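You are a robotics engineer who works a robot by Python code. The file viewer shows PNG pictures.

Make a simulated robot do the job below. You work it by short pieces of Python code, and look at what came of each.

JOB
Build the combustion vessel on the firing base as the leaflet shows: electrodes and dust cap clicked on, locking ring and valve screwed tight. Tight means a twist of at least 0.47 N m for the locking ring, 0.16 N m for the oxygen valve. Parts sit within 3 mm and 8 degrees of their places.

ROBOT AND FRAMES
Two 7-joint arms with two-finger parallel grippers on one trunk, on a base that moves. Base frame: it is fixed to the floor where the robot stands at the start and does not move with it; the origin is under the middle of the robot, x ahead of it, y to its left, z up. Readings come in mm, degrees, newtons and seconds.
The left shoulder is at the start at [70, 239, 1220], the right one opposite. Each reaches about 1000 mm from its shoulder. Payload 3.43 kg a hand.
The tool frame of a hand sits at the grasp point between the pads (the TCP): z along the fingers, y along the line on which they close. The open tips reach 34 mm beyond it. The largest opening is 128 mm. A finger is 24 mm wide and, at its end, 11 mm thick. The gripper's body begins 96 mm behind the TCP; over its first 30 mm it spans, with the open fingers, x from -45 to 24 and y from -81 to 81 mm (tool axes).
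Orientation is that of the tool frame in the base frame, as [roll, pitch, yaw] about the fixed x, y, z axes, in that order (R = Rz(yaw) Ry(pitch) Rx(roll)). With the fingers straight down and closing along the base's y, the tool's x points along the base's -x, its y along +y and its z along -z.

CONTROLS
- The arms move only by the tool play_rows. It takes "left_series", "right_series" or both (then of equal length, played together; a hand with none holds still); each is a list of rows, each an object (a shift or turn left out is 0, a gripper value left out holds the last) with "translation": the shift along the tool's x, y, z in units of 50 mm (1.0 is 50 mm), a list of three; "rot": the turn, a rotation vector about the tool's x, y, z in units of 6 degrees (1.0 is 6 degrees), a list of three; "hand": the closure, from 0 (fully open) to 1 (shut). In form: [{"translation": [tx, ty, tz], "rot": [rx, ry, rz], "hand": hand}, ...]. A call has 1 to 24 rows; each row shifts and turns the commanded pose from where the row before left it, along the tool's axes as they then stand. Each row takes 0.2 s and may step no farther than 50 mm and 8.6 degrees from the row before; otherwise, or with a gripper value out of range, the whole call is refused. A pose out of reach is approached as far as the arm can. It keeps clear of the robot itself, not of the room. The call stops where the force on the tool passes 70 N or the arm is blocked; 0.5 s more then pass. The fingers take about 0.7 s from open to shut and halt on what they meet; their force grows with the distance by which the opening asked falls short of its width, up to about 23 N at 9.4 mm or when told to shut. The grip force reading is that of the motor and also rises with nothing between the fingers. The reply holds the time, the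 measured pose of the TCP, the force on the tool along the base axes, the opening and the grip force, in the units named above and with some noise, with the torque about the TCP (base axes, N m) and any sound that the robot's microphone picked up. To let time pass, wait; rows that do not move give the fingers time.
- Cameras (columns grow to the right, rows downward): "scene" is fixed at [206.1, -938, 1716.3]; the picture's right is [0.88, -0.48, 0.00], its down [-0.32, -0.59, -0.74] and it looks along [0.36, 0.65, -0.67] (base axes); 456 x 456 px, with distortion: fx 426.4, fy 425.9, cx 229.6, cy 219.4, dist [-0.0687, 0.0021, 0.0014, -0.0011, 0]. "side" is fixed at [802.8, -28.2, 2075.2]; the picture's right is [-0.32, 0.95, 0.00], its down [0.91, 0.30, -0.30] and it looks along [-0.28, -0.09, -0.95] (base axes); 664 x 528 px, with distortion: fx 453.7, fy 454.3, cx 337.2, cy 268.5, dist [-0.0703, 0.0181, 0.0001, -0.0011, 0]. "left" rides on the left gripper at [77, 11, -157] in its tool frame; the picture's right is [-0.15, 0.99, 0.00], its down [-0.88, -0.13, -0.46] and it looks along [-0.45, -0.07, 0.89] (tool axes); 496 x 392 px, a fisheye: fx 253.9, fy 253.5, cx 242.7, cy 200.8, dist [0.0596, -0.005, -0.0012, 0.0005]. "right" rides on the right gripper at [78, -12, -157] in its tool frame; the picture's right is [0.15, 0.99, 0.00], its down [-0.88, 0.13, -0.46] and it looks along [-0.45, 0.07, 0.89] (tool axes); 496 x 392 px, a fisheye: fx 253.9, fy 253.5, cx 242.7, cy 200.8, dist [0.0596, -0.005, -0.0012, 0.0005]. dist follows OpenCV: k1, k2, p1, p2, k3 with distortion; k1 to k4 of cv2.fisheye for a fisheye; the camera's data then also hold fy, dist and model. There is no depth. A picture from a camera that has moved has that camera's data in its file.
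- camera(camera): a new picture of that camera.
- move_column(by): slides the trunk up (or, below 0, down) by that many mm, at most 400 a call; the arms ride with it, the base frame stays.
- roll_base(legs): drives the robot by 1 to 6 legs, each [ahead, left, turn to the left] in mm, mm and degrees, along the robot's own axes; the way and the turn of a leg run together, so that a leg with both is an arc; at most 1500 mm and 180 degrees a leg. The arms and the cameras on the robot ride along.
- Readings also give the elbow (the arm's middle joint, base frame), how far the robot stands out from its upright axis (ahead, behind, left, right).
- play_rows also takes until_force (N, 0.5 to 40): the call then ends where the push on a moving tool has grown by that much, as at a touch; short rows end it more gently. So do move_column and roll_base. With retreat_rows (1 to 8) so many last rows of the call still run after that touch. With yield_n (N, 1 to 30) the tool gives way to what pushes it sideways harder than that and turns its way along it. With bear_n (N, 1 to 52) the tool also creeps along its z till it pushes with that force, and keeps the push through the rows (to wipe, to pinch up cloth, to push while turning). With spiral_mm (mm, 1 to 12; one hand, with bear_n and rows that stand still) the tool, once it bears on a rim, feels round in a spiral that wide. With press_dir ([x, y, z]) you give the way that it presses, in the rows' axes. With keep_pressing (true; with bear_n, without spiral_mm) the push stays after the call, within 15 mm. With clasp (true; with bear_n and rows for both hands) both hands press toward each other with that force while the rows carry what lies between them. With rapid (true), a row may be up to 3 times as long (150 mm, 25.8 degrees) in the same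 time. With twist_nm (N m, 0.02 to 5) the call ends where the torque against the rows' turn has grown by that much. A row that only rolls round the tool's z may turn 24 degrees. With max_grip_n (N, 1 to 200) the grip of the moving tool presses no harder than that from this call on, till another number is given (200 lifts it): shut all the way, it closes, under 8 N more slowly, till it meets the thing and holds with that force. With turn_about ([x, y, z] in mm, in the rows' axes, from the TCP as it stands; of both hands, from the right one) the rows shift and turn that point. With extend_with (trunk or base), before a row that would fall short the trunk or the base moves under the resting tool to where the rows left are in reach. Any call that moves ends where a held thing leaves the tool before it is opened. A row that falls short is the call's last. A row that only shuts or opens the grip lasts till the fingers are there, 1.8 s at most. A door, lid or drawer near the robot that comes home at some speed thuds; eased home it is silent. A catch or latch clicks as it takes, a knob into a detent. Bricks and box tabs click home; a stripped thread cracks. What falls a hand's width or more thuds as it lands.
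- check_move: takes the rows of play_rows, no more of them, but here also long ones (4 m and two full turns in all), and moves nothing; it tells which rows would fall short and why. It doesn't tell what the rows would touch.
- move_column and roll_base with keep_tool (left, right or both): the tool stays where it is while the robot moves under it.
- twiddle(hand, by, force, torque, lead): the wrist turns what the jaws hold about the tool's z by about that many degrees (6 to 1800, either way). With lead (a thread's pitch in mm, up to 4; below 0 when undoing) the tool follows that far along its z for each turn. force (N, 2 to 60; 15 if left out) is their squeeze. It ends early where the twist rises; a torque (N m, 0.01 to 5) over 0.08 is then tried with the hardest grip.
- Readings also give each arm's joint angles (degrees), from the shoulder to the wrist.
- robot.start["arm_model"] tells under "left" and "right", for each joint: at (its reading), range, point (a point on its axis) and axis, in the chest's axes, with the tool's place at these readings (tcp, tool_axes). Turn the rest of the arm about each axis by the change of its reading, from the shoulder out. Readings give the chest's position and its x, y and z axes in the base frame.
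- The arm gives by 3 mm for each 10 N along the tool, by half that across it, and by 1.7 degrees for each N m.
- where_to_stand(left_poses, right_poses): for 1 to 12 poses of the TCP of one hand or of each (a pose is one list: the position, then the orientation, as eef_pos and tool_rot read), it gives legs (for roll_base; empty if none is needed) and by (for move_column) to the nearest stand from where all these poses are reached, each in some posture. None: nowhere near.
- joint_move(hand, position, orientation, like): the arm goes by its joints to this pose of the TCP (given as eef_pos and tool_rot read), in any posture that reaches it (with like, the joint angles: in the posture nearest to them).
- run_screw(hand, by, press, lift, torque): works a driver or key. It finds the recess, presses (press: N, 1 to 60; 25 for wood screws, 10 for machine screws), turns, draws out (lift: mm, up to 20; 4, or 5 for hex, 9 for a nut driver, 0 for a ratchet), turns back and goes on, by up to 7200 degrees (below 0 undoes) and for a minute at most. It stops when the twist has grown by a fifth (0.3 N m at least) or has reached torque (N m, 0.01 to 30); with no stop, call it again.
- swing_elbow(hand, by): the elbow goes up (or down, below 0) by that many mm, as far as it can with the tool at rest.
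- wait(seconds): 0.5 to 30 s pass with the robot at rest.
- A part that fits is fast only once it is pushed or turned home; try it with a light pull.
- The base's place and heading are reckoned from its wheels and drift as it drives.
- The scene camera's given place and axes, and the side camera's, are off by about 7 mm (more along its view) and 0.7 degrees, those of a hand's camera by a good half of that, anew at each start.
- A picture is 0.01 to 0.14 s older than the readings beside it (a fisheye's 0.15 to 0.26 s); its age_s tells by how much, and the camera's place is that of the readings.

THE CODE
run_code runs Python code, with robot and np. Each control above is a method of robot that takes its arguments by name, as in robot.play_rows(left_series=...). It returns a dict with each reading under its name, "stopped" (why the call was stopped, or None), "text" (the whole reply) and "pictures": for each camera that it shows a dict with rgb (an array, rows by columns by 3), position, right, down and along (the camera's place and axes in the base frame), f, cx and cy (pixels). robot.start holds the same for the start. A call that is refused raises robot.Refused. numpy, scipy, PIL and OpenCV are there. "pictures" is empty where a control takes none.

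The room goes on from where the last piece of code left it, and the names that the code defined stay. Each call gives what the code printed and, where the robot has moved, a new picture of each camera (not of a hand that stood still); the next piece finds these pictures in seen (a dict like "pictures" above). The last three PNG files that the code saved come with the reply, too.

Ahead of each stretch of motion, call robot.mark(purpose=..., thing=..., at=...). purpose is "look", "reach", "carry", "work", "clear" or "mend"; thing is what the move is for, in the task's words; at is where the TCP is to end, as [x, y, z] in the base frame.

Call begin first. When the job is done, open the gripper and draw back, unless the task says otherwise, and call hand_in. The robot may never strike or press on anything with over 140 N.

Request:
begin()

```text
The code runs in /workdir/runs/start0.
time_s: 0.0
left_eef_pos: [520.3, -60.1, 1183.9]
left_tool_rot: [-180.0, 0.0, -179.8]
left_wrist_force: [0.5, -0.9, -0.1]
left_torque: [-0.01, 0.01, 0.01]
left_opening: 128.0
left_gripper_force: 0.1
left_joint angles: [113.4, 9.2, -88.7, 94.4, -66.7, 93.0, -93.8]
left_elbow: [461.4, 277.0, 1391.0]
right_eef_pos: [335.0, -500.6, 1149.8]
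right_tool_rot: [180.0, 0.0, -180.0]
right_wrist_force: [-0.2, -0.3, -0.3]
right_torque: [0.02, -0.01, -0.02]
right_opening: 127.9
right_gripper_force: 0.0
right_joint angles: [39.8, 99.7, -14.7, 127.6, -68.0, 105.0, -144.0]
right_elbow: [51.9, -664.2, 1288.0]
trunk travel left (down, up): [-700.0, 240.0]
robot x, y, heading: [-1.5, -1.1, -0.2]
stands out: [573.0, 299.0, 330.0, 745.0]
chest position: [4.0, -2.1, 1220.3]
chest axes: [[1.0, 0.0, -0.003], [0.0, 1.0, 0.0021], [0.003, -0.0021, 1.0]]
at 0 s; pictures: scene, right, left, side
```

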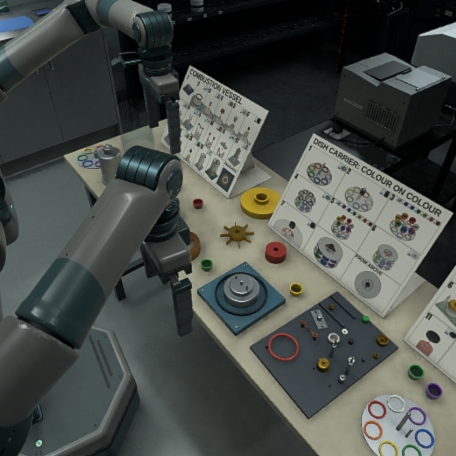

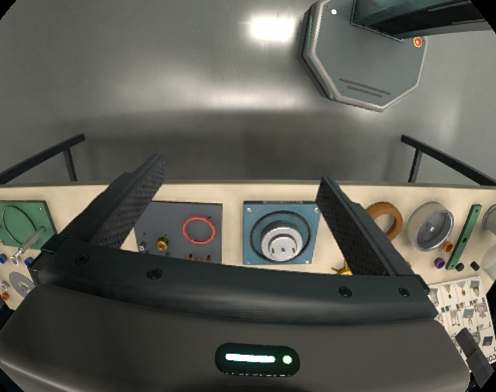

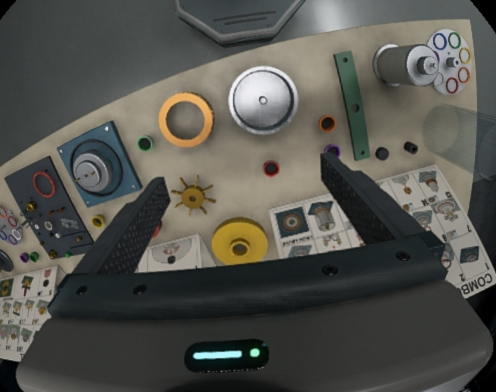

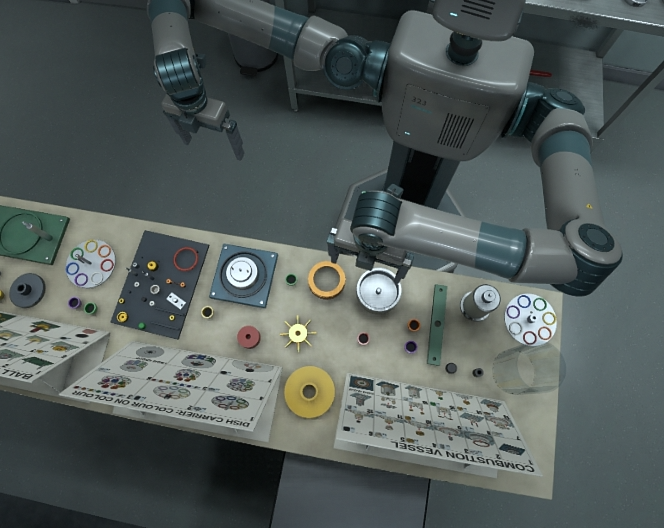

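```python
from PIL import Image
import cv2
print(robot.start.keys())
P=robot.start['pictures']
for k,v in P.items():
    print(k,{a:(b if a!='rgb' else b.shape) for a,b in v.items()})
def crop(pic,box,s,name,rot=0):
    im=Image.fromarray(pic['rgb'] if isinstance(pic,dict) else pic).crop(box)
    im=im.resize((int(im.width*s),int(im.height*s)),Image.BICUBIC)
    if rot: im=im.rotate(rot,expand=True)
    im.save(name)
crop(P['scene'],(150,55,280,205),7,'a.png')
crop(P['side'],(325,360,550,490),5,'b.png',180)
crop(P['side'],(200,230,580,400),3,'c.png')
print(robot.start['arm_model'])
```

```text
dict_keys(['stopped', 'text', 'time_s', 'left_eef_pos', 'left_tool_rot', 'left_wrist_force', 'left_torque', 'left_opening', 'left_gripper_force', 'left_joint angles', 'left_elbow', 'right_eef_pos', 'right_tool_rot', 'right_wrist_force', 'right_torque', 'right_opening', 'right_gripper_force', 'right_joint angles', 'right_elbow', 'trunk travel left (down, up)', 'robot x, y, heading', 'stands out', 'chest position', 'chest axes', 'pictures', 'arm_model'])
scene {'position': array([ 206.1, -938. , 1716.3]), 'right': array([ 0.8767, -0.481 ,  0.    ]), 'down': array([-0.3236, -0.5899, -0.7398]), 'along': array([ 0.3558,  0.6486, -0.6728]), 'f': 426.4, 'cx': 229.6, 'cy': 219.4, 'fy': 425.9, 'dist': array([-0.0687,  0.0021,  0.0014, -0.0011,  0.    ]), 'model': 'radial', 'age_s': 0.102, 'rgb': (456, 456, 3)}
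right {'position': array([ 257.2, -513.5, 1306.9]), 'right': array([-0.1469,  0.9891,  0.0022]), 'down': array([0.8809, 0.1299, 0.4552]), 'along': array([ 0.4499,  0.0688, -0.8904]), 'f': 253.9, 'cx': 242.7, 'cy': 200.8, 'fy': 253.5, 'dist': array([ 0.0596, -0.005 , -0.0012,  0.0005]), 'model': 'fisheye', 'age_s': 0.209, 'rgb': (392, 496, 3)}
left {'position': array([ 441.9,  -49.5, 1340.9]), 'right': array([ 1.460e-01,  9.893e-01, -6.000e-04]), 'down': array([ 0.8805, -0.1297,  0.4558]), 'along': array([ 0.4508, -0.0671, -0.8901]), 'f': 253.9, 'cx': 242.7, 'cy': 200.8, 'fy': 253.5, 'dist': array([ 0.0596, -0.005 , -0.0012,  0.0005]), 'model': 'fisheye', 'age_s': 0.228, 'rgb': (392, 496, 3)}
side {'position': array([ 802.8,  -28.2, 2075.2]), 'right': array([-0.3165,  0.9486,  0.    ]), 'down': array([ 0.9055,  0.3022, -0.2978]), 'along': array([-0.2825, -0.0943, -0.9546]), 'f': 453.7, 'cx': 337.2, 'cy': 268.5, 'fy': 454.3, 'dist': array([-0.0703,  0.0181,  0.0001, -0.0011,  0.    ]), 'model': 'radial', 'age_s': 0.06, 'rgb': (528, 664, 3)}
{'left': {'at': [113.4, 9.19, -88.69, 94.39, -66.68, 93.0, -93.82], 'range': [[-66.0, 170.0], [-23.0, 147.0], [-147.0, 147.0], [2.0, 144.0], [-164.0, 164.0], [-115.0, 115.0], [-172.0, 172.0]], 'point': [[66.4, 165.9, 0.2], [66.4, 242.0, 0.1], [182.7, 262.6, 50.7], [458.5, 278.6, 171.9], [495.5, 174.0, 191.0], [511.0, -54.0, 203.9], [511.3, -54.2, 148.9]], 'axis': [[0.0, -1.0, 0.0021], [-0.3999, 0.0019, 0.9165], [-0.9048, -0.1605, -0.3945], [0.4032, -0.0245, -0.9148], [-0.0676, 0.9961, -0.0564], [0.9977, 0.068, 0.0052], [-0.0054, 0.0037, 1.0]], 'slides': [False, False, False, False, False, False, False], 'tcp': [512.3, -54.8, -32.1], 'tool_axes': [[-1.0, -0.0014, -0.0054], [-0.0014, 1.0, -0.0037], [0.0054, -0.0037, -1.0]]}, 'right': {'at':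 [39.84, 99.74, -14.72, 127.63, -68.0, 104.97, -144.04], 'range': [[-66.0, 170.0], [-23.0, 147.0], [-147.0, 147.0], [2.0, 144.0], [-164.0, 164.0], [-115.0, 115.0], [-172.0, 172.0]], 'point': [[66.4, -160.7, 0.9], [66.4, -236.9, 1.1], [52.4, -363.5, 18.0], [49.2, -660.4, 71.5], [148.4, -625.5, 111.5], [327.1, -495.4, 171.1], [327.4, -495.6, 116.1]], 'axis': [[0.0, -1.0, 0.0021], [-0.766, -0.0013, -0.6429], [-0.1088, -0.9853, 0.1317], [-0.4182, 0.1656, 0.8931], [0.7807, 0.5682, 0.2602], [-0.5873, 0.8094, -0.0055], [0.0048, -0.0034, -1.0]], 'slides': [False, False, False, False, False, False, False], 'tcp': [328.2, -496.2, -64.9], 'tool_axes': [[-1.0, -0.0001, -0.0048], [-0.0001, 1.0, -0.0034], [0.0048, -0.0034, -1.0]]}}
at 0 s; pictures: a.png, b.png, c.png
```

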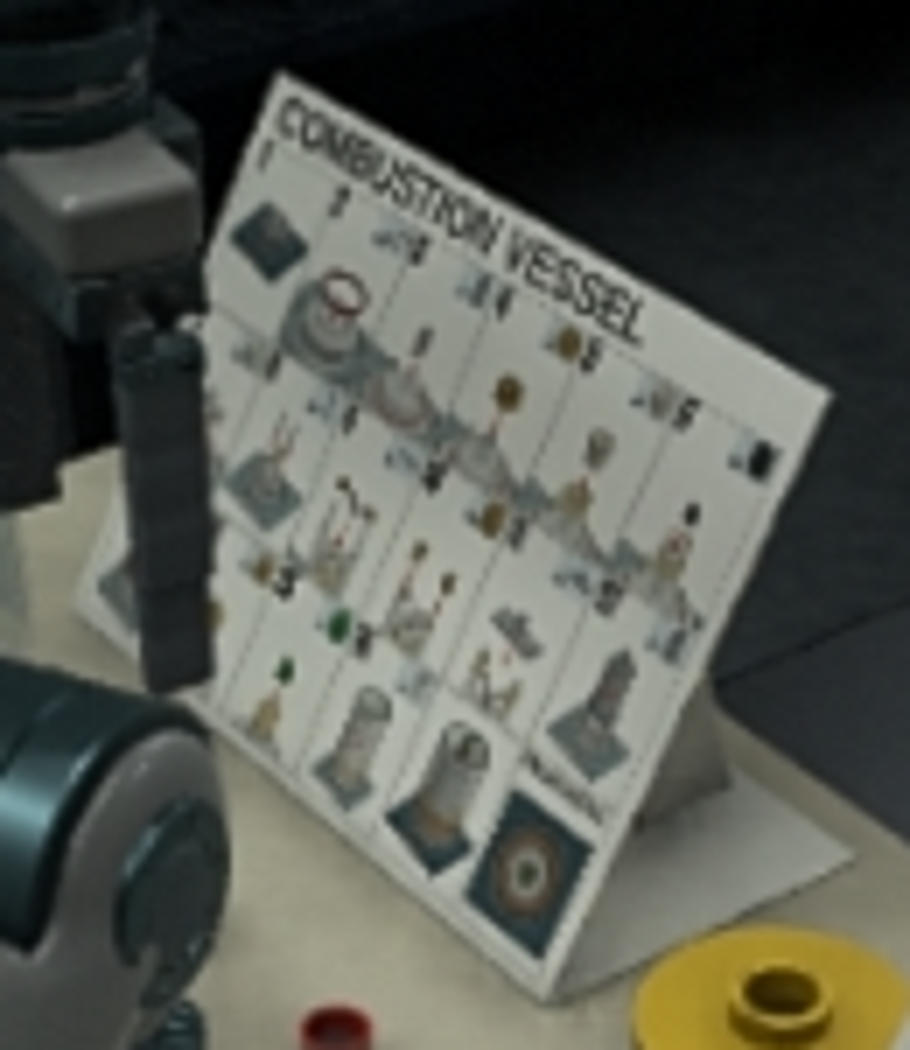

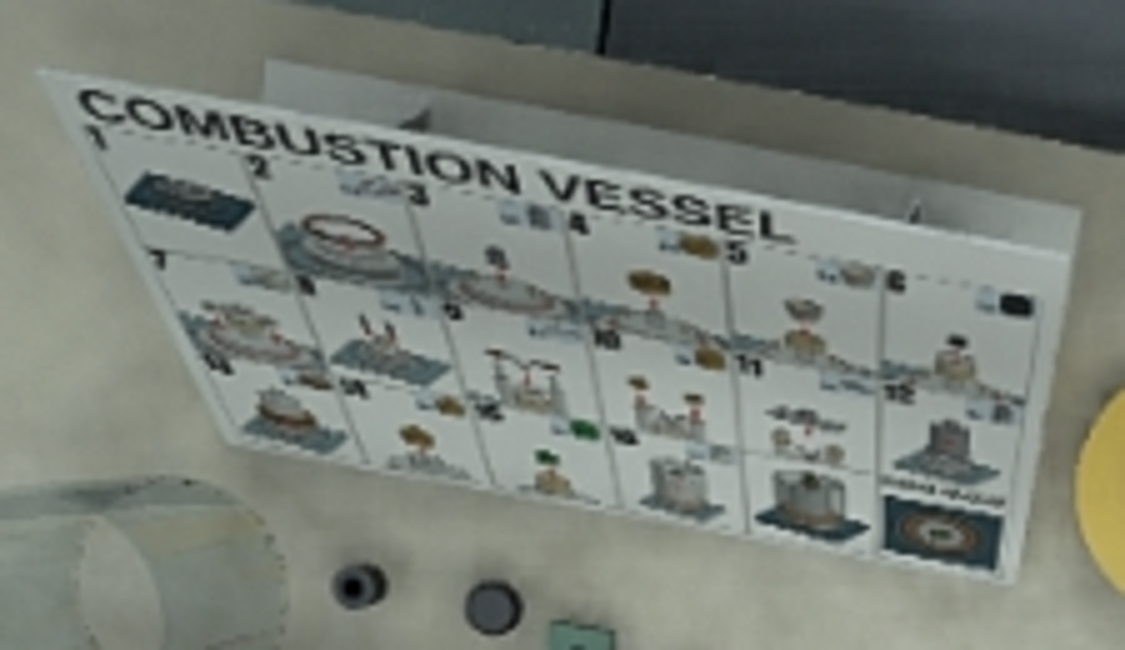

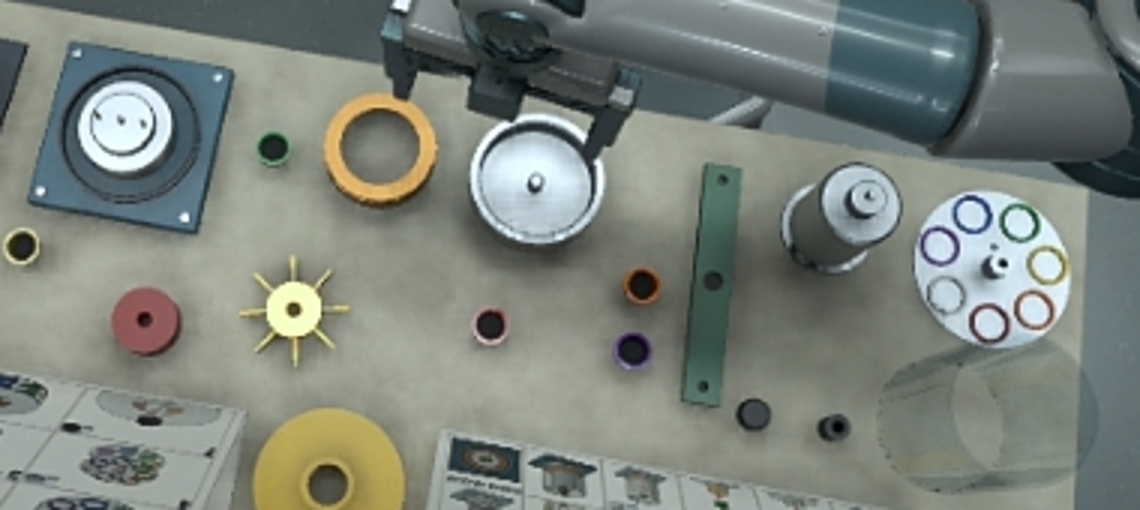

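```python
import time
def snap(c,n=1):
    acc=None
    for i in range(n):
        r=robot.camera(camera=c)
        p=r['pictures'][c]
        acc=p['rgb'].astype(float) if acc is None else acc+p['rgb']
    p=dict(p); p['f64']=acc/n; p['rgb']=np.clip(acc/n+0.5,0,255).astype(np.uint8)
    return p
t=time.time()
r=robot.camera(camera='side'); print(r['text'], time.time()-t)
S=snap('side',8); C=snap('scene',8); L=snap('left',4); R_=snap('right',4)
print(time.time()-t)
def crop(pic,box,s,name=None,rot=0):
    im=Image.fromarray(pic['rgb'] if isinstance(pic,dict) else pic).crop(box)
    im=im.resize((int(im.width*s),int(im.height*s)),Image.LANCZOS)
    if rot: im=im.rotate(rot,expand=True)
    if name: im.save(name)
    return im
crop(S,(100,220,290,350),6,'a.png')
crop(C,(185,250,410,430),5,'b.png')
crop(C,(150,55,280,205),7,'c.png')
```

```text
taken 1.5936596393585205
20.804311990737915
at 0 s; pictures: a.png, b.png, c.png
```

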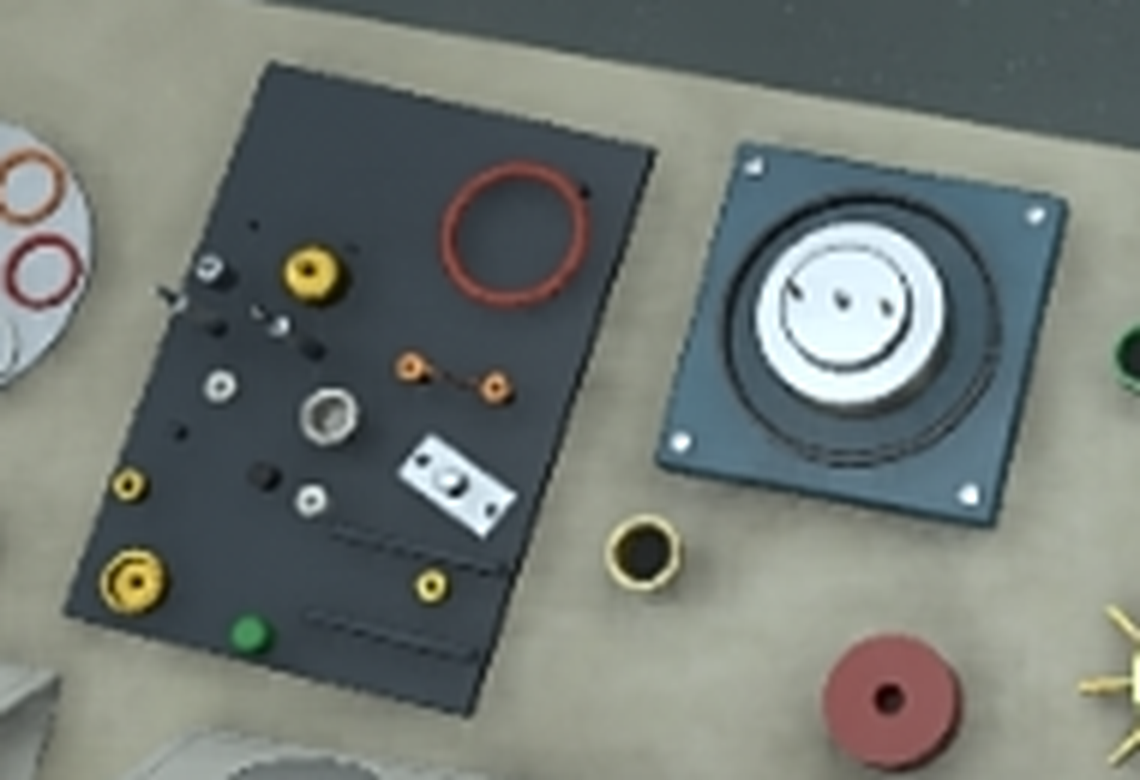

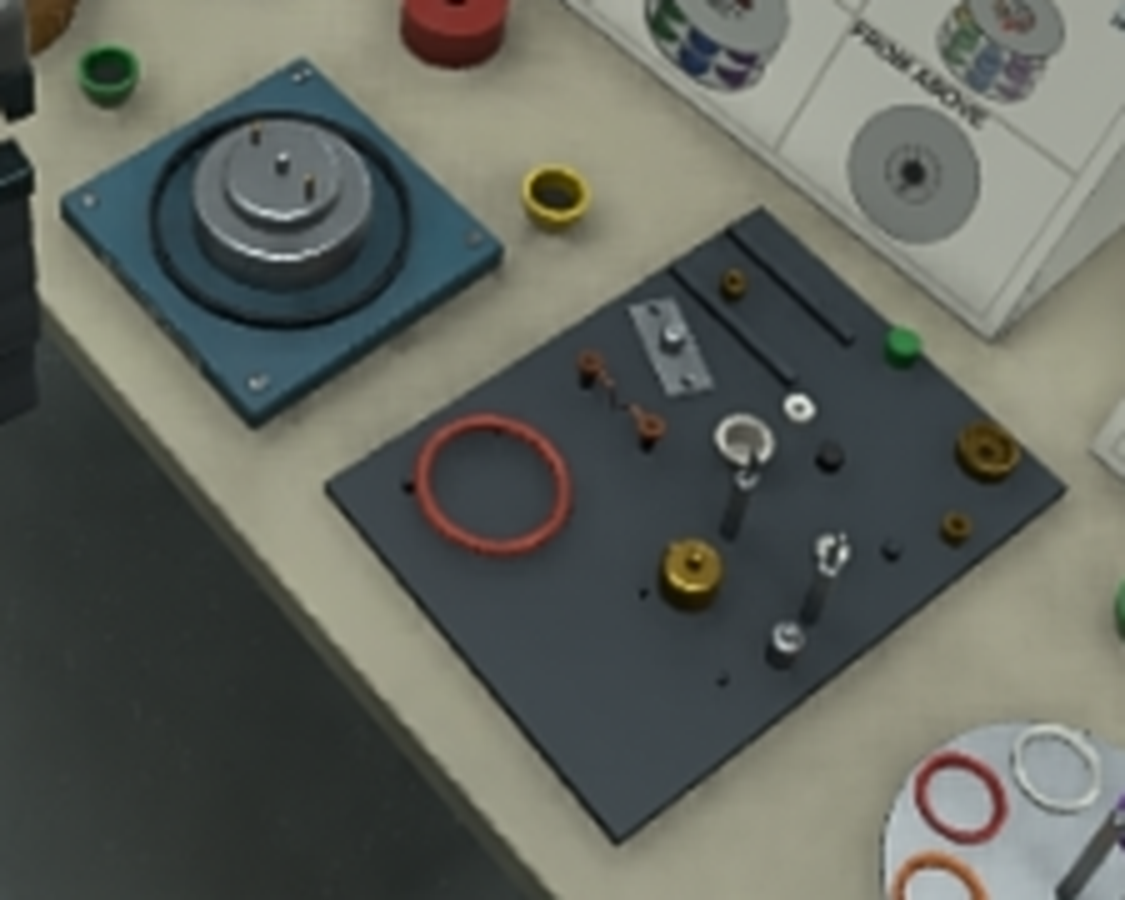

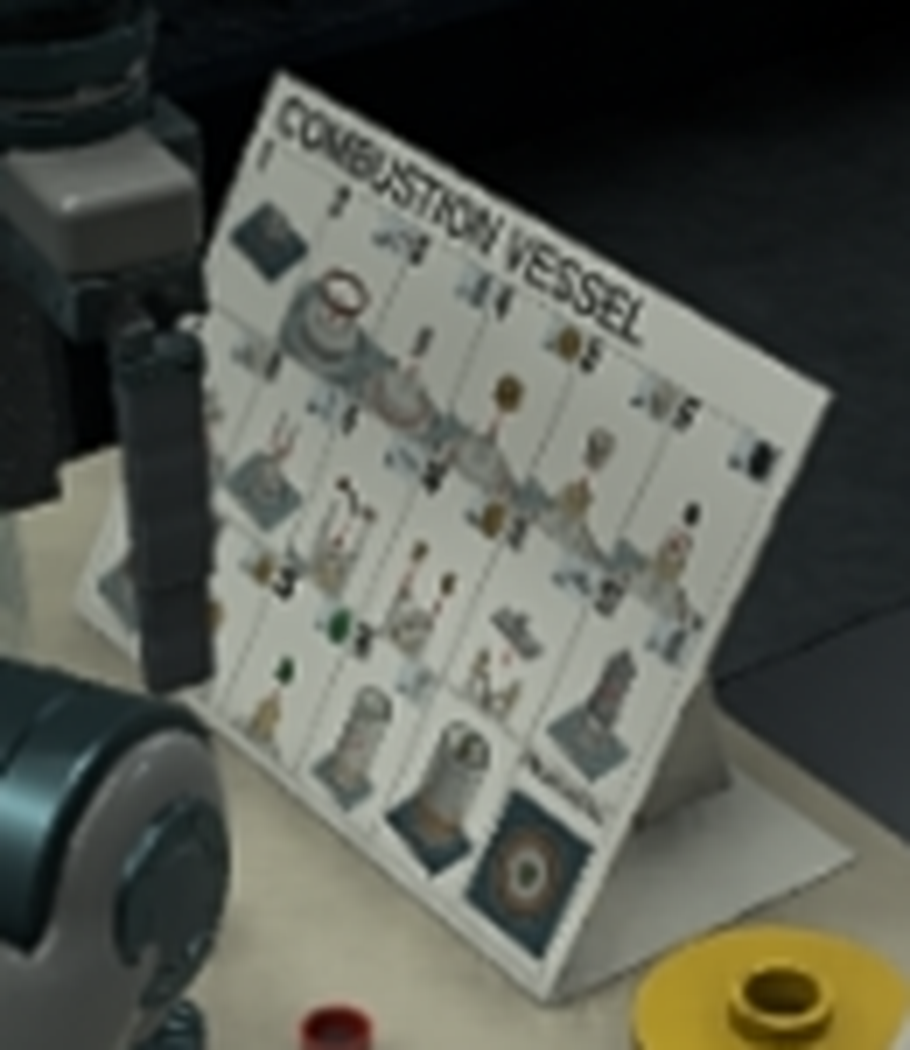

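```python
from scipy.spatial.transform import Rotation as Rot
from scipy.optimize import least_squares
np.set_printoptions(precision=2,suppress=True,linewidth=160)
def Kof(p): return np.array([[p['f'],0,p['cx']],[0,p['fy'],p['cy']],[0,0,1.]])
def Rof(p):
    M=np.array([p['right'],p['down'],p['along']],float)
    u,s,vt=np.linalg.svd(M); return u@vt
def ray(p,uv):
    uv=np.array(uv,float).reshape(-1,1,2)
    if p['model']=='fisheye':
        x=(uv[:,0,0]-p['cx'])/p['f']; y=(uv[:,0,1]-p['cy'])/p['fy']; rd=np.hypot(x,y)+1e-12
        k=p['dist']; th=rd.copy()
        for i in range(20):
            f=th*(1+k[0]*th**2+k[1]*th**4+k[2]*th**6+k[3]*th**8)-rd
            th-=f/(1+3*k[0]*th**2+5*k[1]*th**4+7*k[2]*th**6+9*k[3]*th**8)
        d=np.c_[np.sin(th)*x/rd,np.sin(th)*y/rd,np.cos(th)]
    else:
        n=cv2.undistortPoints(uv,Kof(p),np.array(p['dist'],float)).reshape(-1,2)
        d=np.c_[n,np.ones(len(n))]; d/=np.linalg.norm(d,axis=1)[:,None]
    return d@Rof(p)
def proj(p,X):
    X=np.array(X,float).reshape(-1,3); c=(X-p['position'])@Rof(p).T
    if p['model']=='fisheye':
        r=np.hypot(c[:,0],c[:,1])+1e-12; th=np.arctan2(r,c[:,2]); k=p['dist']
        td=th*(1+k[0]*th**2+k[1]*th**4+k[2]*th**6+k[3]*th**8)
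        return np.c_[p['cx']+p['f']*td*c[:,0]/r,p['cy']+p['fy']*td*c[:,1]/r]
    x=c[:,0]/c[:,2]; y=c[:,1]/c[:,2]; k1,k2,p1,p2,k3=p['dist']; r2=x*x+y*y; g=1+k1*r2+k2*r2**2+k3*r2**3
    return np.c_[p['cx']+p['f']*(x*g+2*p1*x*y+p2*(r2+2*x*x)),p['cy']+p['fy']*(y*g+p1*(r2+2*y*y)+2*p2*x*y)]
def onz(p,uv,z):
    d=ray(p,uv); o=np.array(p['position']); return np.squeeze(o+d*((z-o[2])/d[:,2])[:,None])
def tri(*obs):
    A=np.zeros((3,3)); b=np.zeros(3)
    for p,uv in obs:
        d=ray(p,uv)[0]; M=np.eye(3)-np.outer(d,d); A+=M; b+=M@p['position']
    X=np.linalg.solve(A,b)
    return X,[float(np.round(np.linalg.norm(proj(p,X)[0]-uv),1)) for p,uv in obs]
def un(box,s,xy): return np.array([box[0]+(xy[0]+.5)/s-.5,box[1]+(xy[1]+.5)/s-.5])
a=lambda x,y:(S,un((100,220),6,(x,y))); b=lambda x,y:(C,un((185,250),5,(x,y)))
pts={'tray nl':(a(655,150),b(327,485)),'tray nr':(a(270,62),b(617,840)),'tray fr':(a(65,610),b(1066,488)),'tray fl':(a(470,715),b(762,208)),
'screw nr':(a(754,166),b(258,382)),'screw nl':(a(1036,214),b(89,201)),'screw fl':(a(969,494),b(301,75)),'screw fr':(a(680,441),b(476,237)),
'pin c':(a(842,299),b(282,159)),'oring':(a(515,233),b(493,484)),'valve':(a(308,270),b(693,556)),'green':(a(249,634),b(903,342)),'holder':(a(133,581),b(988,446)),
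'cruc':(a(328,416),b(744,438)),'wash1':(a(311,499),b(798,406)),'post':(a(208,266),b(787,635)),'plate':(a(452,481),b(673,333)),'fuse1':(a(494,386),b(590,362)),'fuse2':(a(411,366),b(650,425)),
'nut1':(a(430,585),b(734,281)),'nut2':(a(128,484),b(956,525)),'pellet':(a(263,476),b(830,455))}
for k,v in pts.items(): print(k,*tri(*v))
a2=lambda x,y:(S,un((325,360),5,(1125-x,650-y))); b2=lambda x,y:(C,un((150,55),7,(x,y)))
for k,v in {'TL':(a2(38,70),b2(280,70)),'TR':(a2(1068,257),b2(832,393)),'BR':(a2(1015,585),b2(545,1000)),'BL':(a2(228,443),b2(78,605))}.items(): print(k,*tri(*v))
```

```text
tray nl [ 492.47 -515.09  869.87] [0.7, 0.9]
tray nr [ 510.61 -708.99  873.63] [0.9, 1.3]
tray fr [ 781.84 -681.52  873.06] [1.6, 1.9]
tray fl [ 764.85 -487.17  869.31] [1.5, 1.5]
screw nr [ 487.97 -461.6   883.8 ] [1.0, 1.3]
screw nl [ 467.32 -328.6   880.73] [1.1, 1.2]
screw fl [ 600.91 -308.8   882.31] [1.5, 1.5]
screw fr [ 620.86 -441.7   884.94] [1.3, 1.4]
pin c [ 544.54 -384.09  927.27] [1.2, 1.4]
oring [ 553.54 -556.19  881.24] [1.0, 1.3]
valve [ 602.98 -633.36  895.84] [1.3, 1.7]
green [ 763.78 -590.21  884.21] [2.0, 2.2]
holder [ 759.52 -651.59  883.76] [1.8, 2.1]
cruc [ 661.84 -596.62  890.51] [1.7, 2.0]
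wash1 [ 698.83 -591.72  881.64] [1.6, 1.9]
post [ 615.91 -680.35  893.26] [1.3, 1.7]
plate [ 671.05 -532.87  884.56] [1.4, 1.6]
fuse1 [ 624.79 -530.22  890.7 ] [1.5, 1.7]
fuse2 [ 628.53 -570.51  890.8 ] [1.4, 1.7]
nut1 [ 717.   -522.73  882.48] [1.8, 2.0]
nut2 [ 719.73 -674.16  883.19] [1.8, 2.2]
pellet [ 696.01 -618.2   879.87] [1.7, 2.0]
TL [ 791.12  401.42 1123.47] [4.3, 2.5]
TR [ 851.24   -9.45 1121.42] [3.1, 2.1]
BR [702.49 -31.08 868.55] [2.2, 1.9]
BL [643.79 380.3  867.4 ] [2.4, 1.7]
at 0 s; pictures: none, as the robot has not moved
```

```python
r=robot.camera(camera='left'); print(r.keys())
crop(S,(430,260,590,410),6,'a.png')
crop(C,(55,90,215,290),5,'b.png')
crop(L,(300,0,496,230),5,'c.png')
def Rm(rpy): return Rot.from_euler('xyz',rpy,degrees=True).as_matrix()
def rpy(R): return Rot.from_matrix(R).as_euler('xyz',degrees=True)
for h,p in (('left',P['left']),('right',P['right'])):
    Rt=Rm(robot.start[h+'_tool_rot']); t=np.array(robot.start[h+'_eef_pos'])
    print(h,(p['position']-t)@Rt); print(np.round(Rof(p)@Rt,4).tolist())
for nm,uv in {'edge1':(0,196),'edge2':(300,245),'edgeL':(563,291),'edgeLfar':(552,499),'ring':(326,280),'body':(478,305),'glass':(520,368)}.items(): print(nm,onz(S,uv,862))
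```

```text
dict_keys(['stopped', 'text', 'taken', 'pictures'])
left [  78.36   10.87 -157.  ]
[[-0.1495, 0.9888, 0.0006], [-0.8801, -0.1328, -0.4558], [-0.4506, -0.0687, 0.8901]]
right [  77.8  -12.9 -157.1]
[[0.1469, 0.9891, -0.0022], [-0.8809, 0.1299, -0.4552], [-0.4499, 0.0688, 0.8904]]
edge1 [  549.87 -1199.56   862.  ]
edge2 [ 410.88 -270.69  862.  ]
edgeL [305.59 474.84 862.  ]
edgeLfar [843.43 549.39 862.  ]
ring [ 485.35 -166.96  862.  ]
body [420.73 253.17 862.  ]
glass [552.39 401.13 862.  ]
at 0 s; pictures: a.png, b.png, c.png
```

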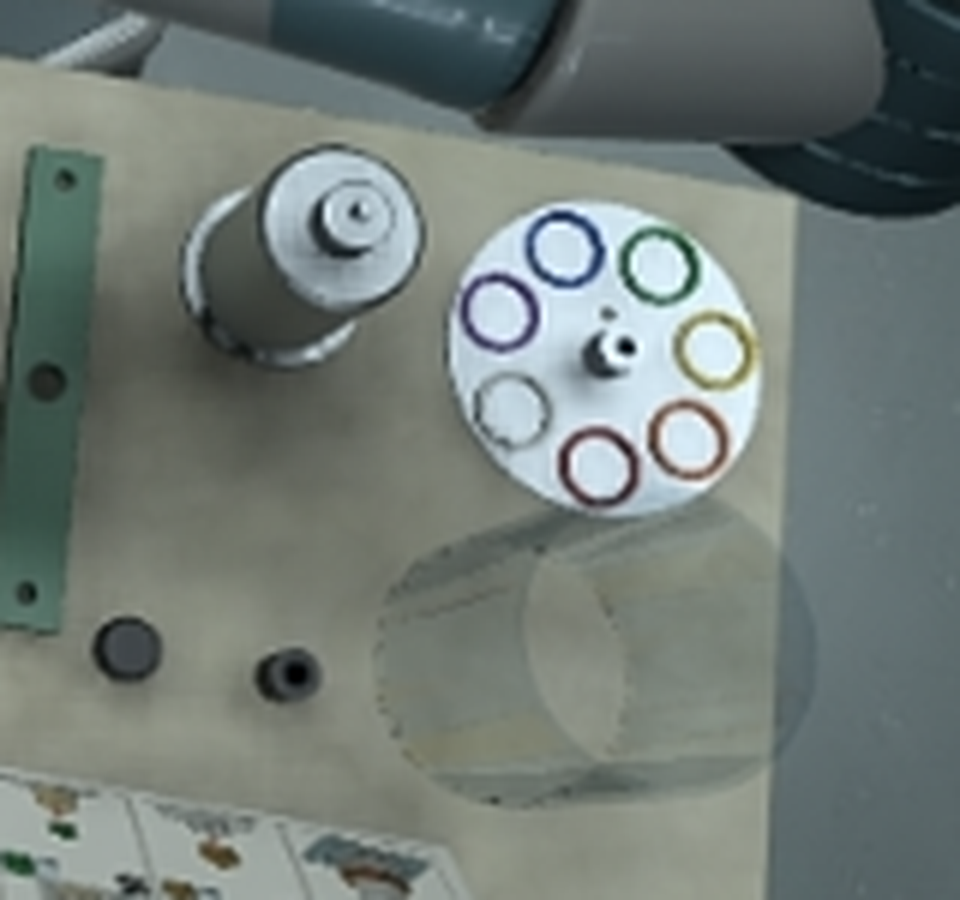

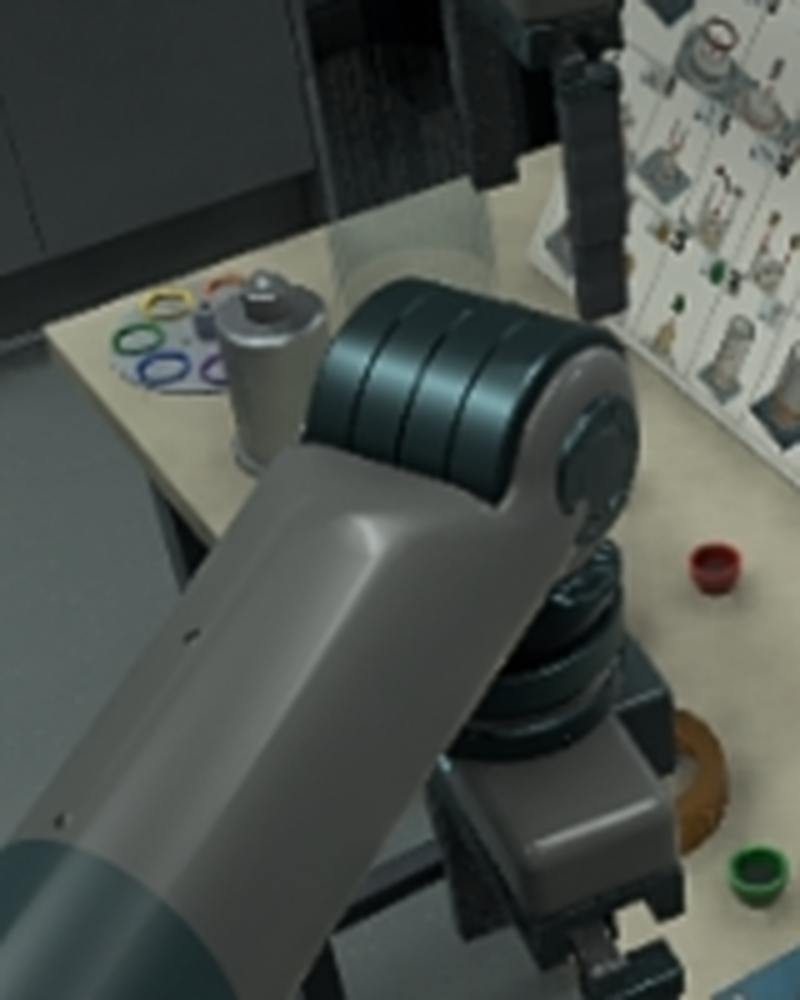

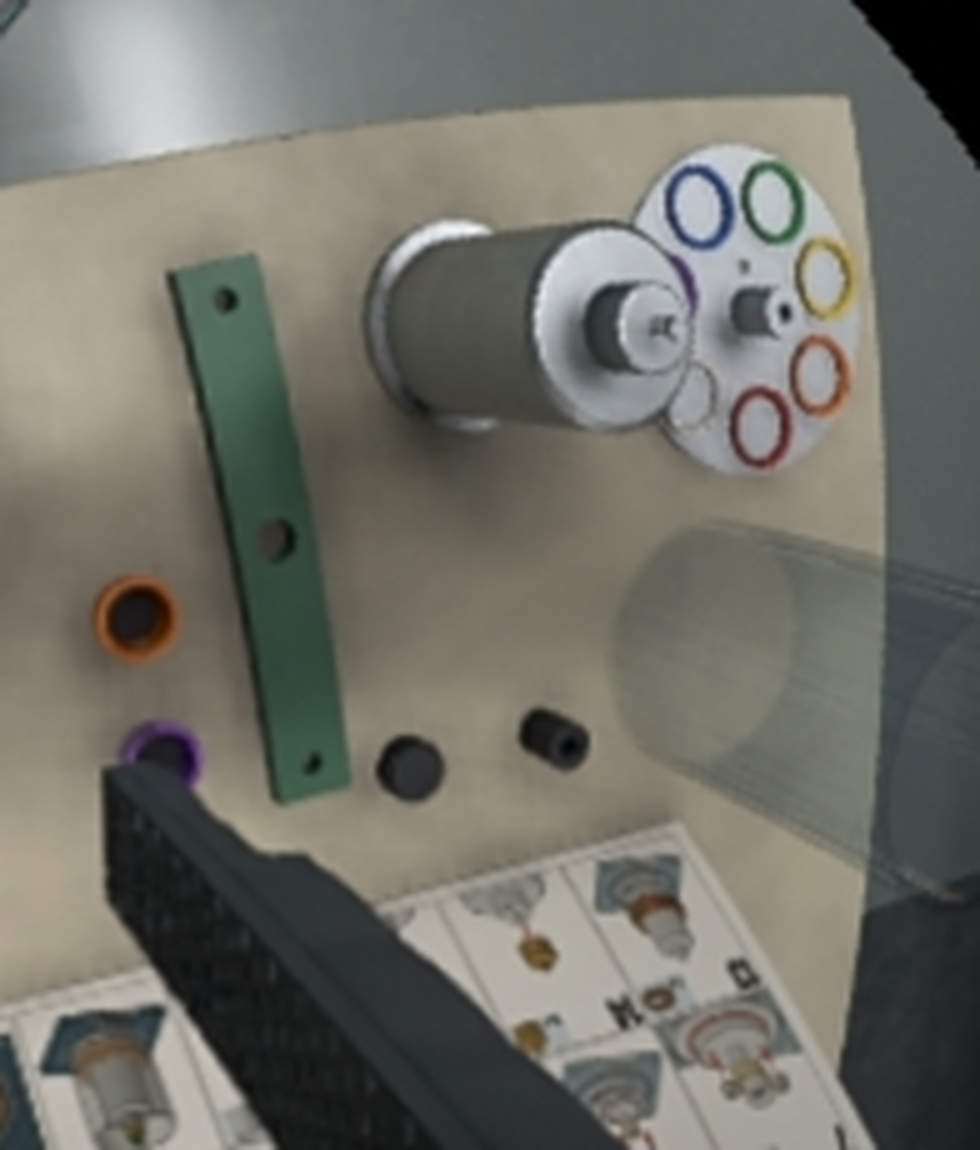

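```python
from scipy.spatial.transform import Slerp
CAM={}
for h in ('left','right'):
    p=P[h]; Rt=Rm(robot.start[h+'_tool_rot']); t=np.array(robot.start[h+'_eef_pos'])
    CAM[h]={'t':(p['position']-t)@Rt,'R':Rof(p)@Rt}
def vcam(h,pos,R):
    p={k:P[h][k] for k in ('f','fy','cx','cy','dist','model')}
    p['position']=np.array(pos)+R@CAM[h]['t']; M=CAM[h]['R']@R.T
    p['right'],p['down'],p['along']=M; return p
def Rz(a): return Rot.from_euler('z',a,degrees=True).as_matrix()
def Ry(a): return Rot.from_euler('y',a,degrees=True).as_matrix()
def Rx(a): return Rot.from_euler('x',a,degrees=True).as_matrix()
D0=np.diag([-1.,1,-1])
def down(yaw=0,tilt=0): return Rz(yaw)@Ry(-tilt)@D0
TL=np.array([791.1,401.4,1123.5]);TR=np.array([851.2,-9.5,1121.4]);BR=np.array([702.5,-31.1,868.5]);BL=np.array([643.8,380.3,867.4])
def leaf(u,v): return (1-v)*((1-u)*TL+u*TR)+v*((1-u)*BL+u*BR)
nl=np.cross(BL-TL,TR-TL); nl/=np.linalg.norm(nl); print(nl)
ims=[]
cands=[((700,190,1120),down(8,60)),((715,190,1130),down(8,70)),((690,190,1090),down(8,50)),((730,190,1160),down(8,60))]
for pos,R in cands:
    v=vcam('left',pos,R); im=L['rgb'].copy()
    for u in np.linspace(0,1,7):
        q=proj(v,[leaf(u,w) for w in np.linspace(.1,1,20)]); cv2.polylines(im,[q.astype(np.int32)],False,(255,0,0),1)
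    for w in np.linspace(.1,1,4):
        q=proj(v,[leaf(u,w) for u in np.linspace(0,1,20)]); cv2.polylines(im,[q.astype(np.int32)],False,(255,0,0),1)
    ims.append(im); print(v['position'],'tip clearance',(np.array(pos)+R@[0,0,34]-TL)@nl,'cam',(v['position']-TL)@nl)
Image.fromarray(np.vstack([np.hstack(ims[:2]),np.hstack(ims[2:])])).save('a.png')
```

```text
[-0.86 -0.13  0.5 ]
[ 525.04  176.39 1130.64] tip clearance 69.13372738076353 cam 259.8304579265435
[ 540.85  176.51 1110.06] tip clearance 61.86284936379698 cam 235.96232879969608
[ 519.51  177.02 1130.89] tip clearance 63.114143623866426 cam 264.6114602227134
[ 555.04  176.39 1170.64] tip clearance 63.573882342812944 cam 254.27061288859292
at 0 s; pictures: a.png
```

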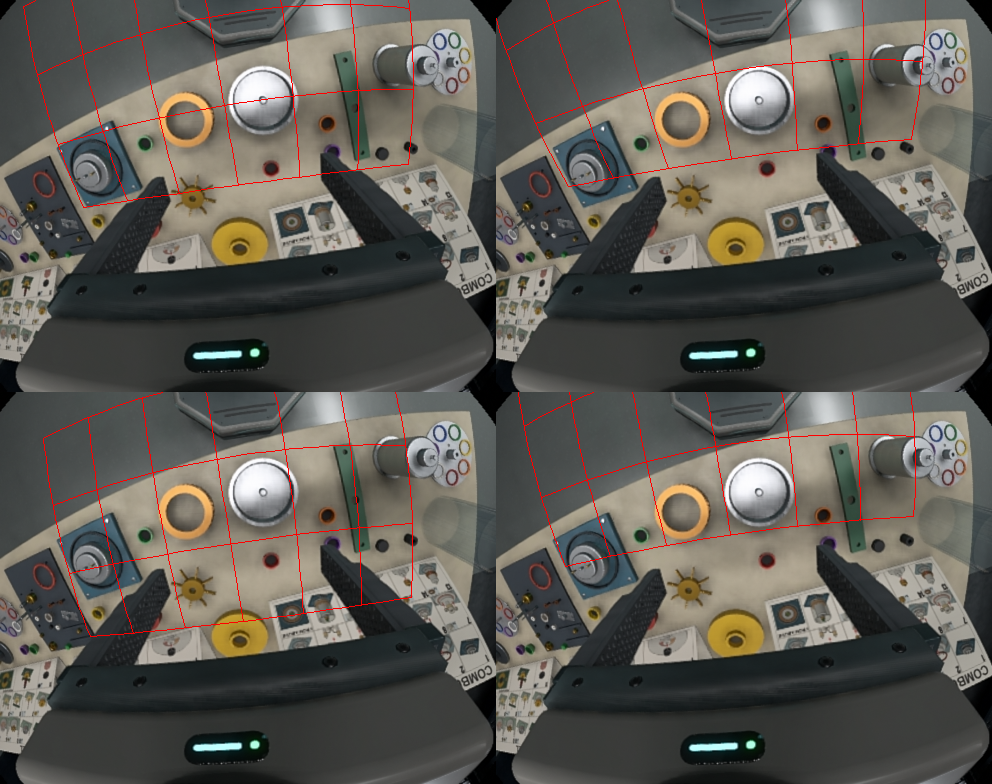

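```python
ST={'r':robot.start}; LOG=[]
def pose(h,r=None):
    r=r or ST['r']; return np.array(r[h+'_eef_pos'],float),Rm(r[h+'_tool_rot'])
def clos(op): return float(np.clip(1-op/128.,0,1))
def rows_from(p0,R0,poses,hands=None):
    rows=[]; p,R=p0,R0
    for i,(q,Q) in enumerate(poses):
        row={'translation':[float(x) for x in R.T@(q-p)/50],'rot':[float(x) for x in Rot.from_matrix(R.T@Q).as_rotvec(degrees=True)/6]}
        if hands is not None and hands[i] is not None: row['hand']=float(hands[i])
        rows.append(row); p,R=q,Q
    return rows
def path(p0,R0,wps,step=42.,astep=7.5,blend=25.,n=None,ease=True,turn=None):
    """smooth path through waypoints [(pos,R)], corners rounded; returns poses and the waypoint parameter of each"""
    Ps=[np.array(p0,float)]+[np.array(w[0],float) for w in wps]; Rs=[R0]
    for w in wps: Rs.append(Rs[-1] if w[1] is None else w[1])
    seg=[max(np.linalg.norm(Ps[i+1]-Ps[i])/step,np.degrees(Rot.from_matrix(Rs[i].T@Rs[i+1]).magnitude())/astep,1e-3) for i in range(len(wps))]
    T=np.r_[0,np.cumsum(seg)]; sl=Slerp(T,Rot.from_matrix(np.array(Rs)))
    lin=lambda t: np.array([np.interp(t,T,[p[k] for p in Ps]) for k in range(3)])
    def at(t):
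        for i in range(1,len(Ps)-1):
            l0=np.linalg.norm(Ps[i]-Ps[i-1]); l1=np.linalg.norm(Ps[i+1]-Ps[i])
            b0=min(blend/max(l0,1e-6),.5)*seg[i-1]; b1=min(blend/max(l1,1e-6),.5)*seg[i]
            if T[i]-b0<t<T[i]+b1:
                s=(t-T[i]+b0)/(b0+b1); return (1-s)**2*lin(T[i]-b0)+2*s*(1-s)*Ps[i]+s*s*lin(T[i]+b1)
        return lin(t)
    N=n or (int(np.ceil(T[-1]+1.3)) if ease else int(np.ceil(T[-1])))
    N=max(N,1)
    while True:
        w=np.ones(N)
        if ease and N>=3: w[0]=.5; w[-1]=.35
        if ease and N>=6: w[-2]=.75
        ts=np.cumsum(w)/w.sum()*T[-1]; ts[-1]=T[-1]
        poses=[(at(t),sl(min(t,T[-1])).as_matrix()) for t in ts]
        rw=rows_from(Ps[0],R0,poses)
        if max(np.linalg.norm(x['translation']) for x in rw)<.99 and max(np.linalg.norm(x['rot']) for x in rw)<1.42: break
        N+=1
    return poses,np.interp(ts,T,np.arange(len(T)))
def mkrows(h,wps,op=None,op_at=0.,start=None,**kw):
    p0,R0=start or pose(h); poses,u=path(p0,R0,wps,**kw)
    hands=None if op is None else [clos(op) if x>=op_at else None for x in u]
    return rows_from(p0,R0,poses,hands)
def show(r,h=None):
    for hh in ([h] if h else ['left','right']):
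        print(hh,'t',r['time_s'],'pos',r[hh+'_eef_pos'],'rot',r[hh+'_tool_rot'],'F',r[hh+'_wrist_force'],'T',r[hh+'_torque'],'op',r[hh+'_opening'],'g',r[hh+'_gripper_force'])
    if r['stopped']: print('STOPPED',r['stopped'])
KNOWN=('time_s','left_','right_','trunk travel','robot x','stands out','chest ')
def extra(r):
    e=[l for l in r['text'].split('\n') if l.strip() and not l.startswith(KNOWN)]
    if e: print('  >>',' | '.join(e))
def took(r,h=None,quiet=False):
    ST['r']=r; LOG.append({k:v for k,v in r.items() if k!='pictures'})
    if not quiet: show(r,h); extra(r)
    return r
def play(h,rows,quiet=False,**kw):
    for i in range(0,len(rows),24):
        r=took(robot.play_rows(**{h+'_series':rows[i:i+24]},**kw),h,quiet)
        if r['stopped']: break
    return r
def chk(h,rows):
    for i in range(1):
        print(robot.check_move(**{h+'_series':rows[:24]})['text'])
rows=mkrows('left',[((720,185,1105),down(6,55))])
print(len(rows)); chk('left',rows)
v=vcam('left',(720,185,1105),down(6,55)); print(v['position'],(np.array((720,185,1105))+down(6,55)@[0,0,34]-TL)@nl)
print(proj(v,[leaf(0,.1),leaf(1,.1),leaf(0,1),leaf(1,1),leaf(.5,1)]))
```

```text
10
every row is in reach
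[ 546.26  177.67 1130.86] 45.27583371768059
[[431.36 178.28]
 [ 86.23 224.73]
 [407.91 -64.28]
 [ 29.95  16.05]
 [202.34 -57.43]]
at 0 s; pictures: scene, side
```

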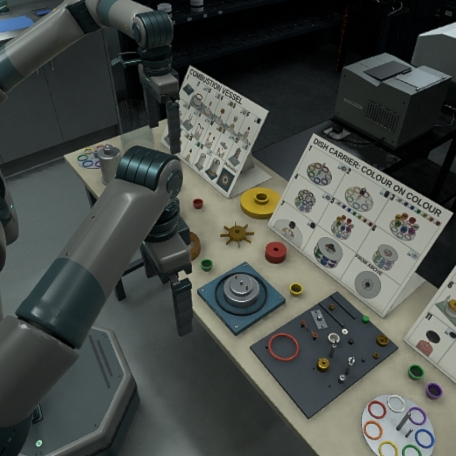

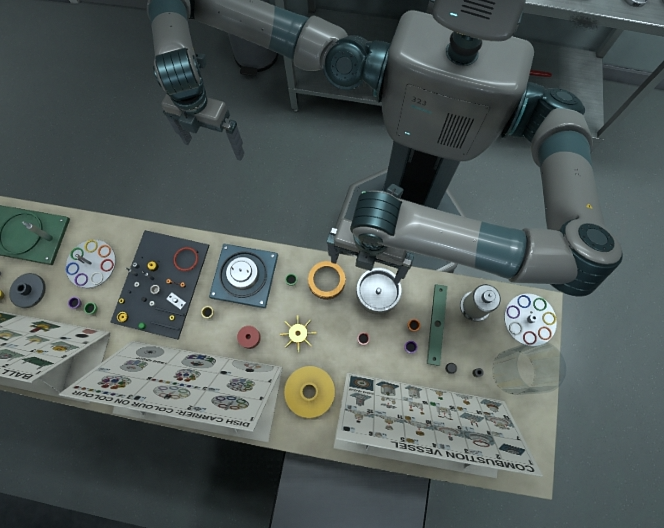

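```python
tp=(700,190,1056); Rl=down(4,42)
v=vcam('left',tp,Rl); print(v['position'],(np.array(tp)+Rl@[0,0,34]-TL)@nl, [(np.array(tp)+Rl@[0,s,34]-TL)@nl for s in (-75,75)])
print(proj(v,[leaf(0,.1),leaf(1,.1),leaf(0,1),leaf(1,1),leaf(.5,1)]))
robot.mark(purpose='look',thing='combustion vessel leaflet',at=list(tp))
r=play('left',mkrows('left',[(tp,Rl)]))
LF=snap('left',4)
def rect_leaf(p,u0,u1,v0,v1,ppm,name=None):
    W=int((u1-u0)*415*ppm); H=int((v1-v0)*295*ppm)
    U,V=np.meshgrid(np.linspace(u0,u1,W),np.linspace(v0,v1,H)); X=leaf(U.reshape(-1,1),V.reshape(-1,1))
    q=proj(p,X).astype(np.float32).reshape(H,W,2)
    im=cv2.remap(p['rgb'],q[...,0],q[...,1],cv2.INTER_LANCZOS4)
    if name: Image.fromarray(im).save(name)
    return im
rect_leaf(LF,-.02,1.02,0,1.02,3.2,'a.png')
```

```text
[ 536.35  189.46 1120.24] 38.67583833098865 [np.float64(43.752129888482976), np.float64(33.59954677349422)]
[[438.77 239.13]
 [ 96.56 282.8 ]
 [400.96  -1.76]
 [ 52.89  80.78]
 [208.97  19.58]]
left t 2.6 pos [698.9, 189.7, 1056.1] rot [179.8, 41.8, -176.3] F [0.0, 0.1, -0.2] T [0.04, -0.04, 0.02] op 128.0 g 0.1
  >> left joints allow a turn about the tool's z of: [100.0, -320.0]
at 3 s; pictures: scene, left, side, a.png
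```

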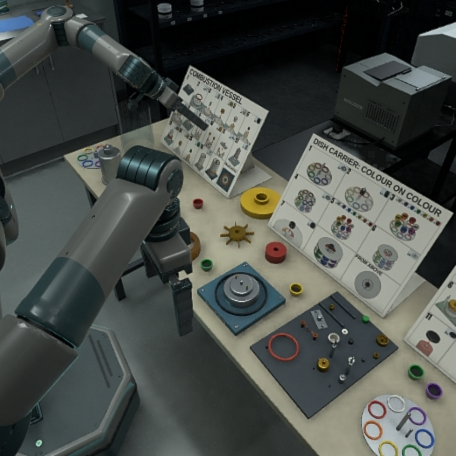

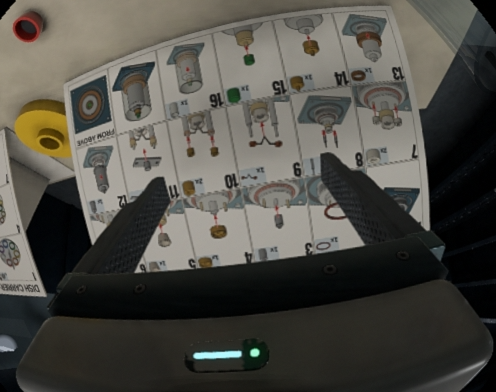

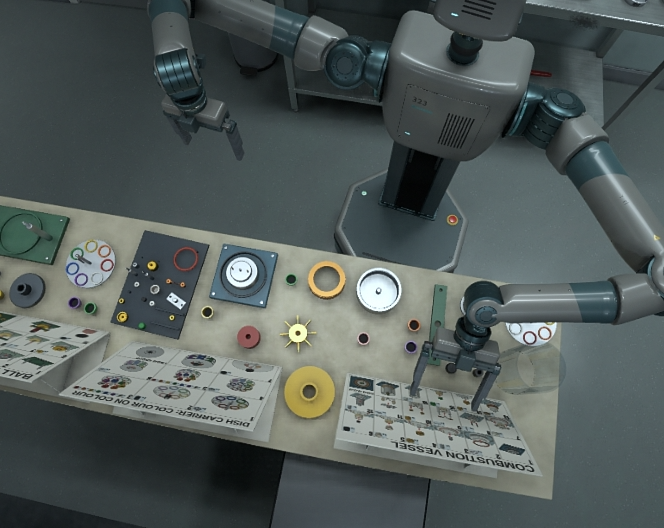

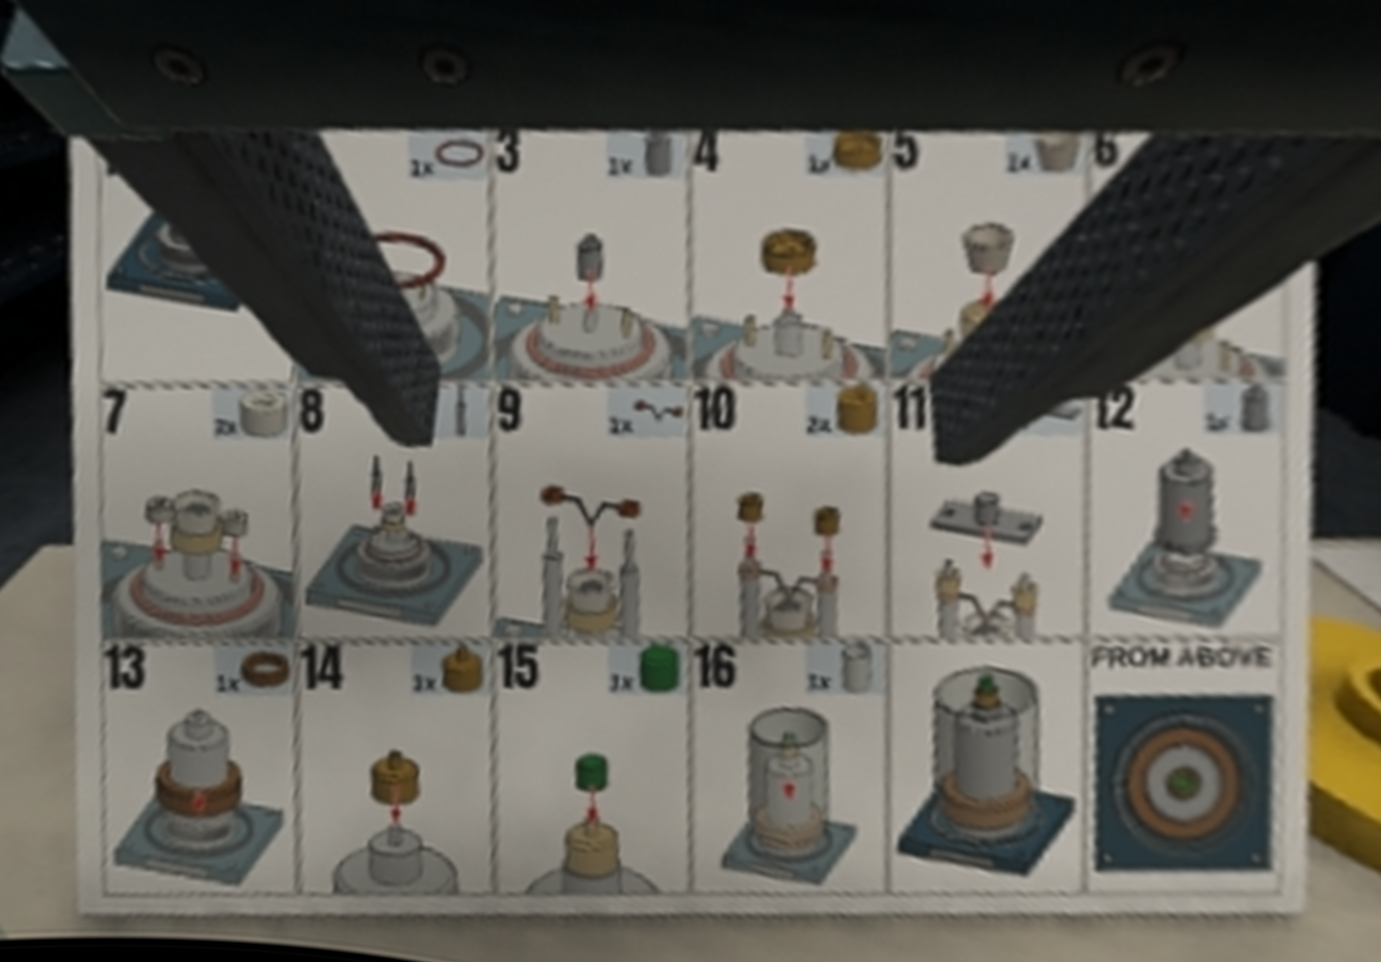

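```python
LF=snap('left',8)
def enh(im,g=1.4): return np.clip(im.astype(float)*g,0,255).astype(np.uint8)
Image.fromarray(enh(rect_leaf(LF,.02,.52,.42,.72,7))).save('a.png')
Image.fromarray(enh(rect_leaf(LF,.49,.98,.42,.72,7))).save('b.png')
Image.fromarray(enh(rect_leaf(LF,.2,.82,.13,.43,6))).save('c.png')
```

```text
at 3 s; pictures: a.png, b.png, c.png
```

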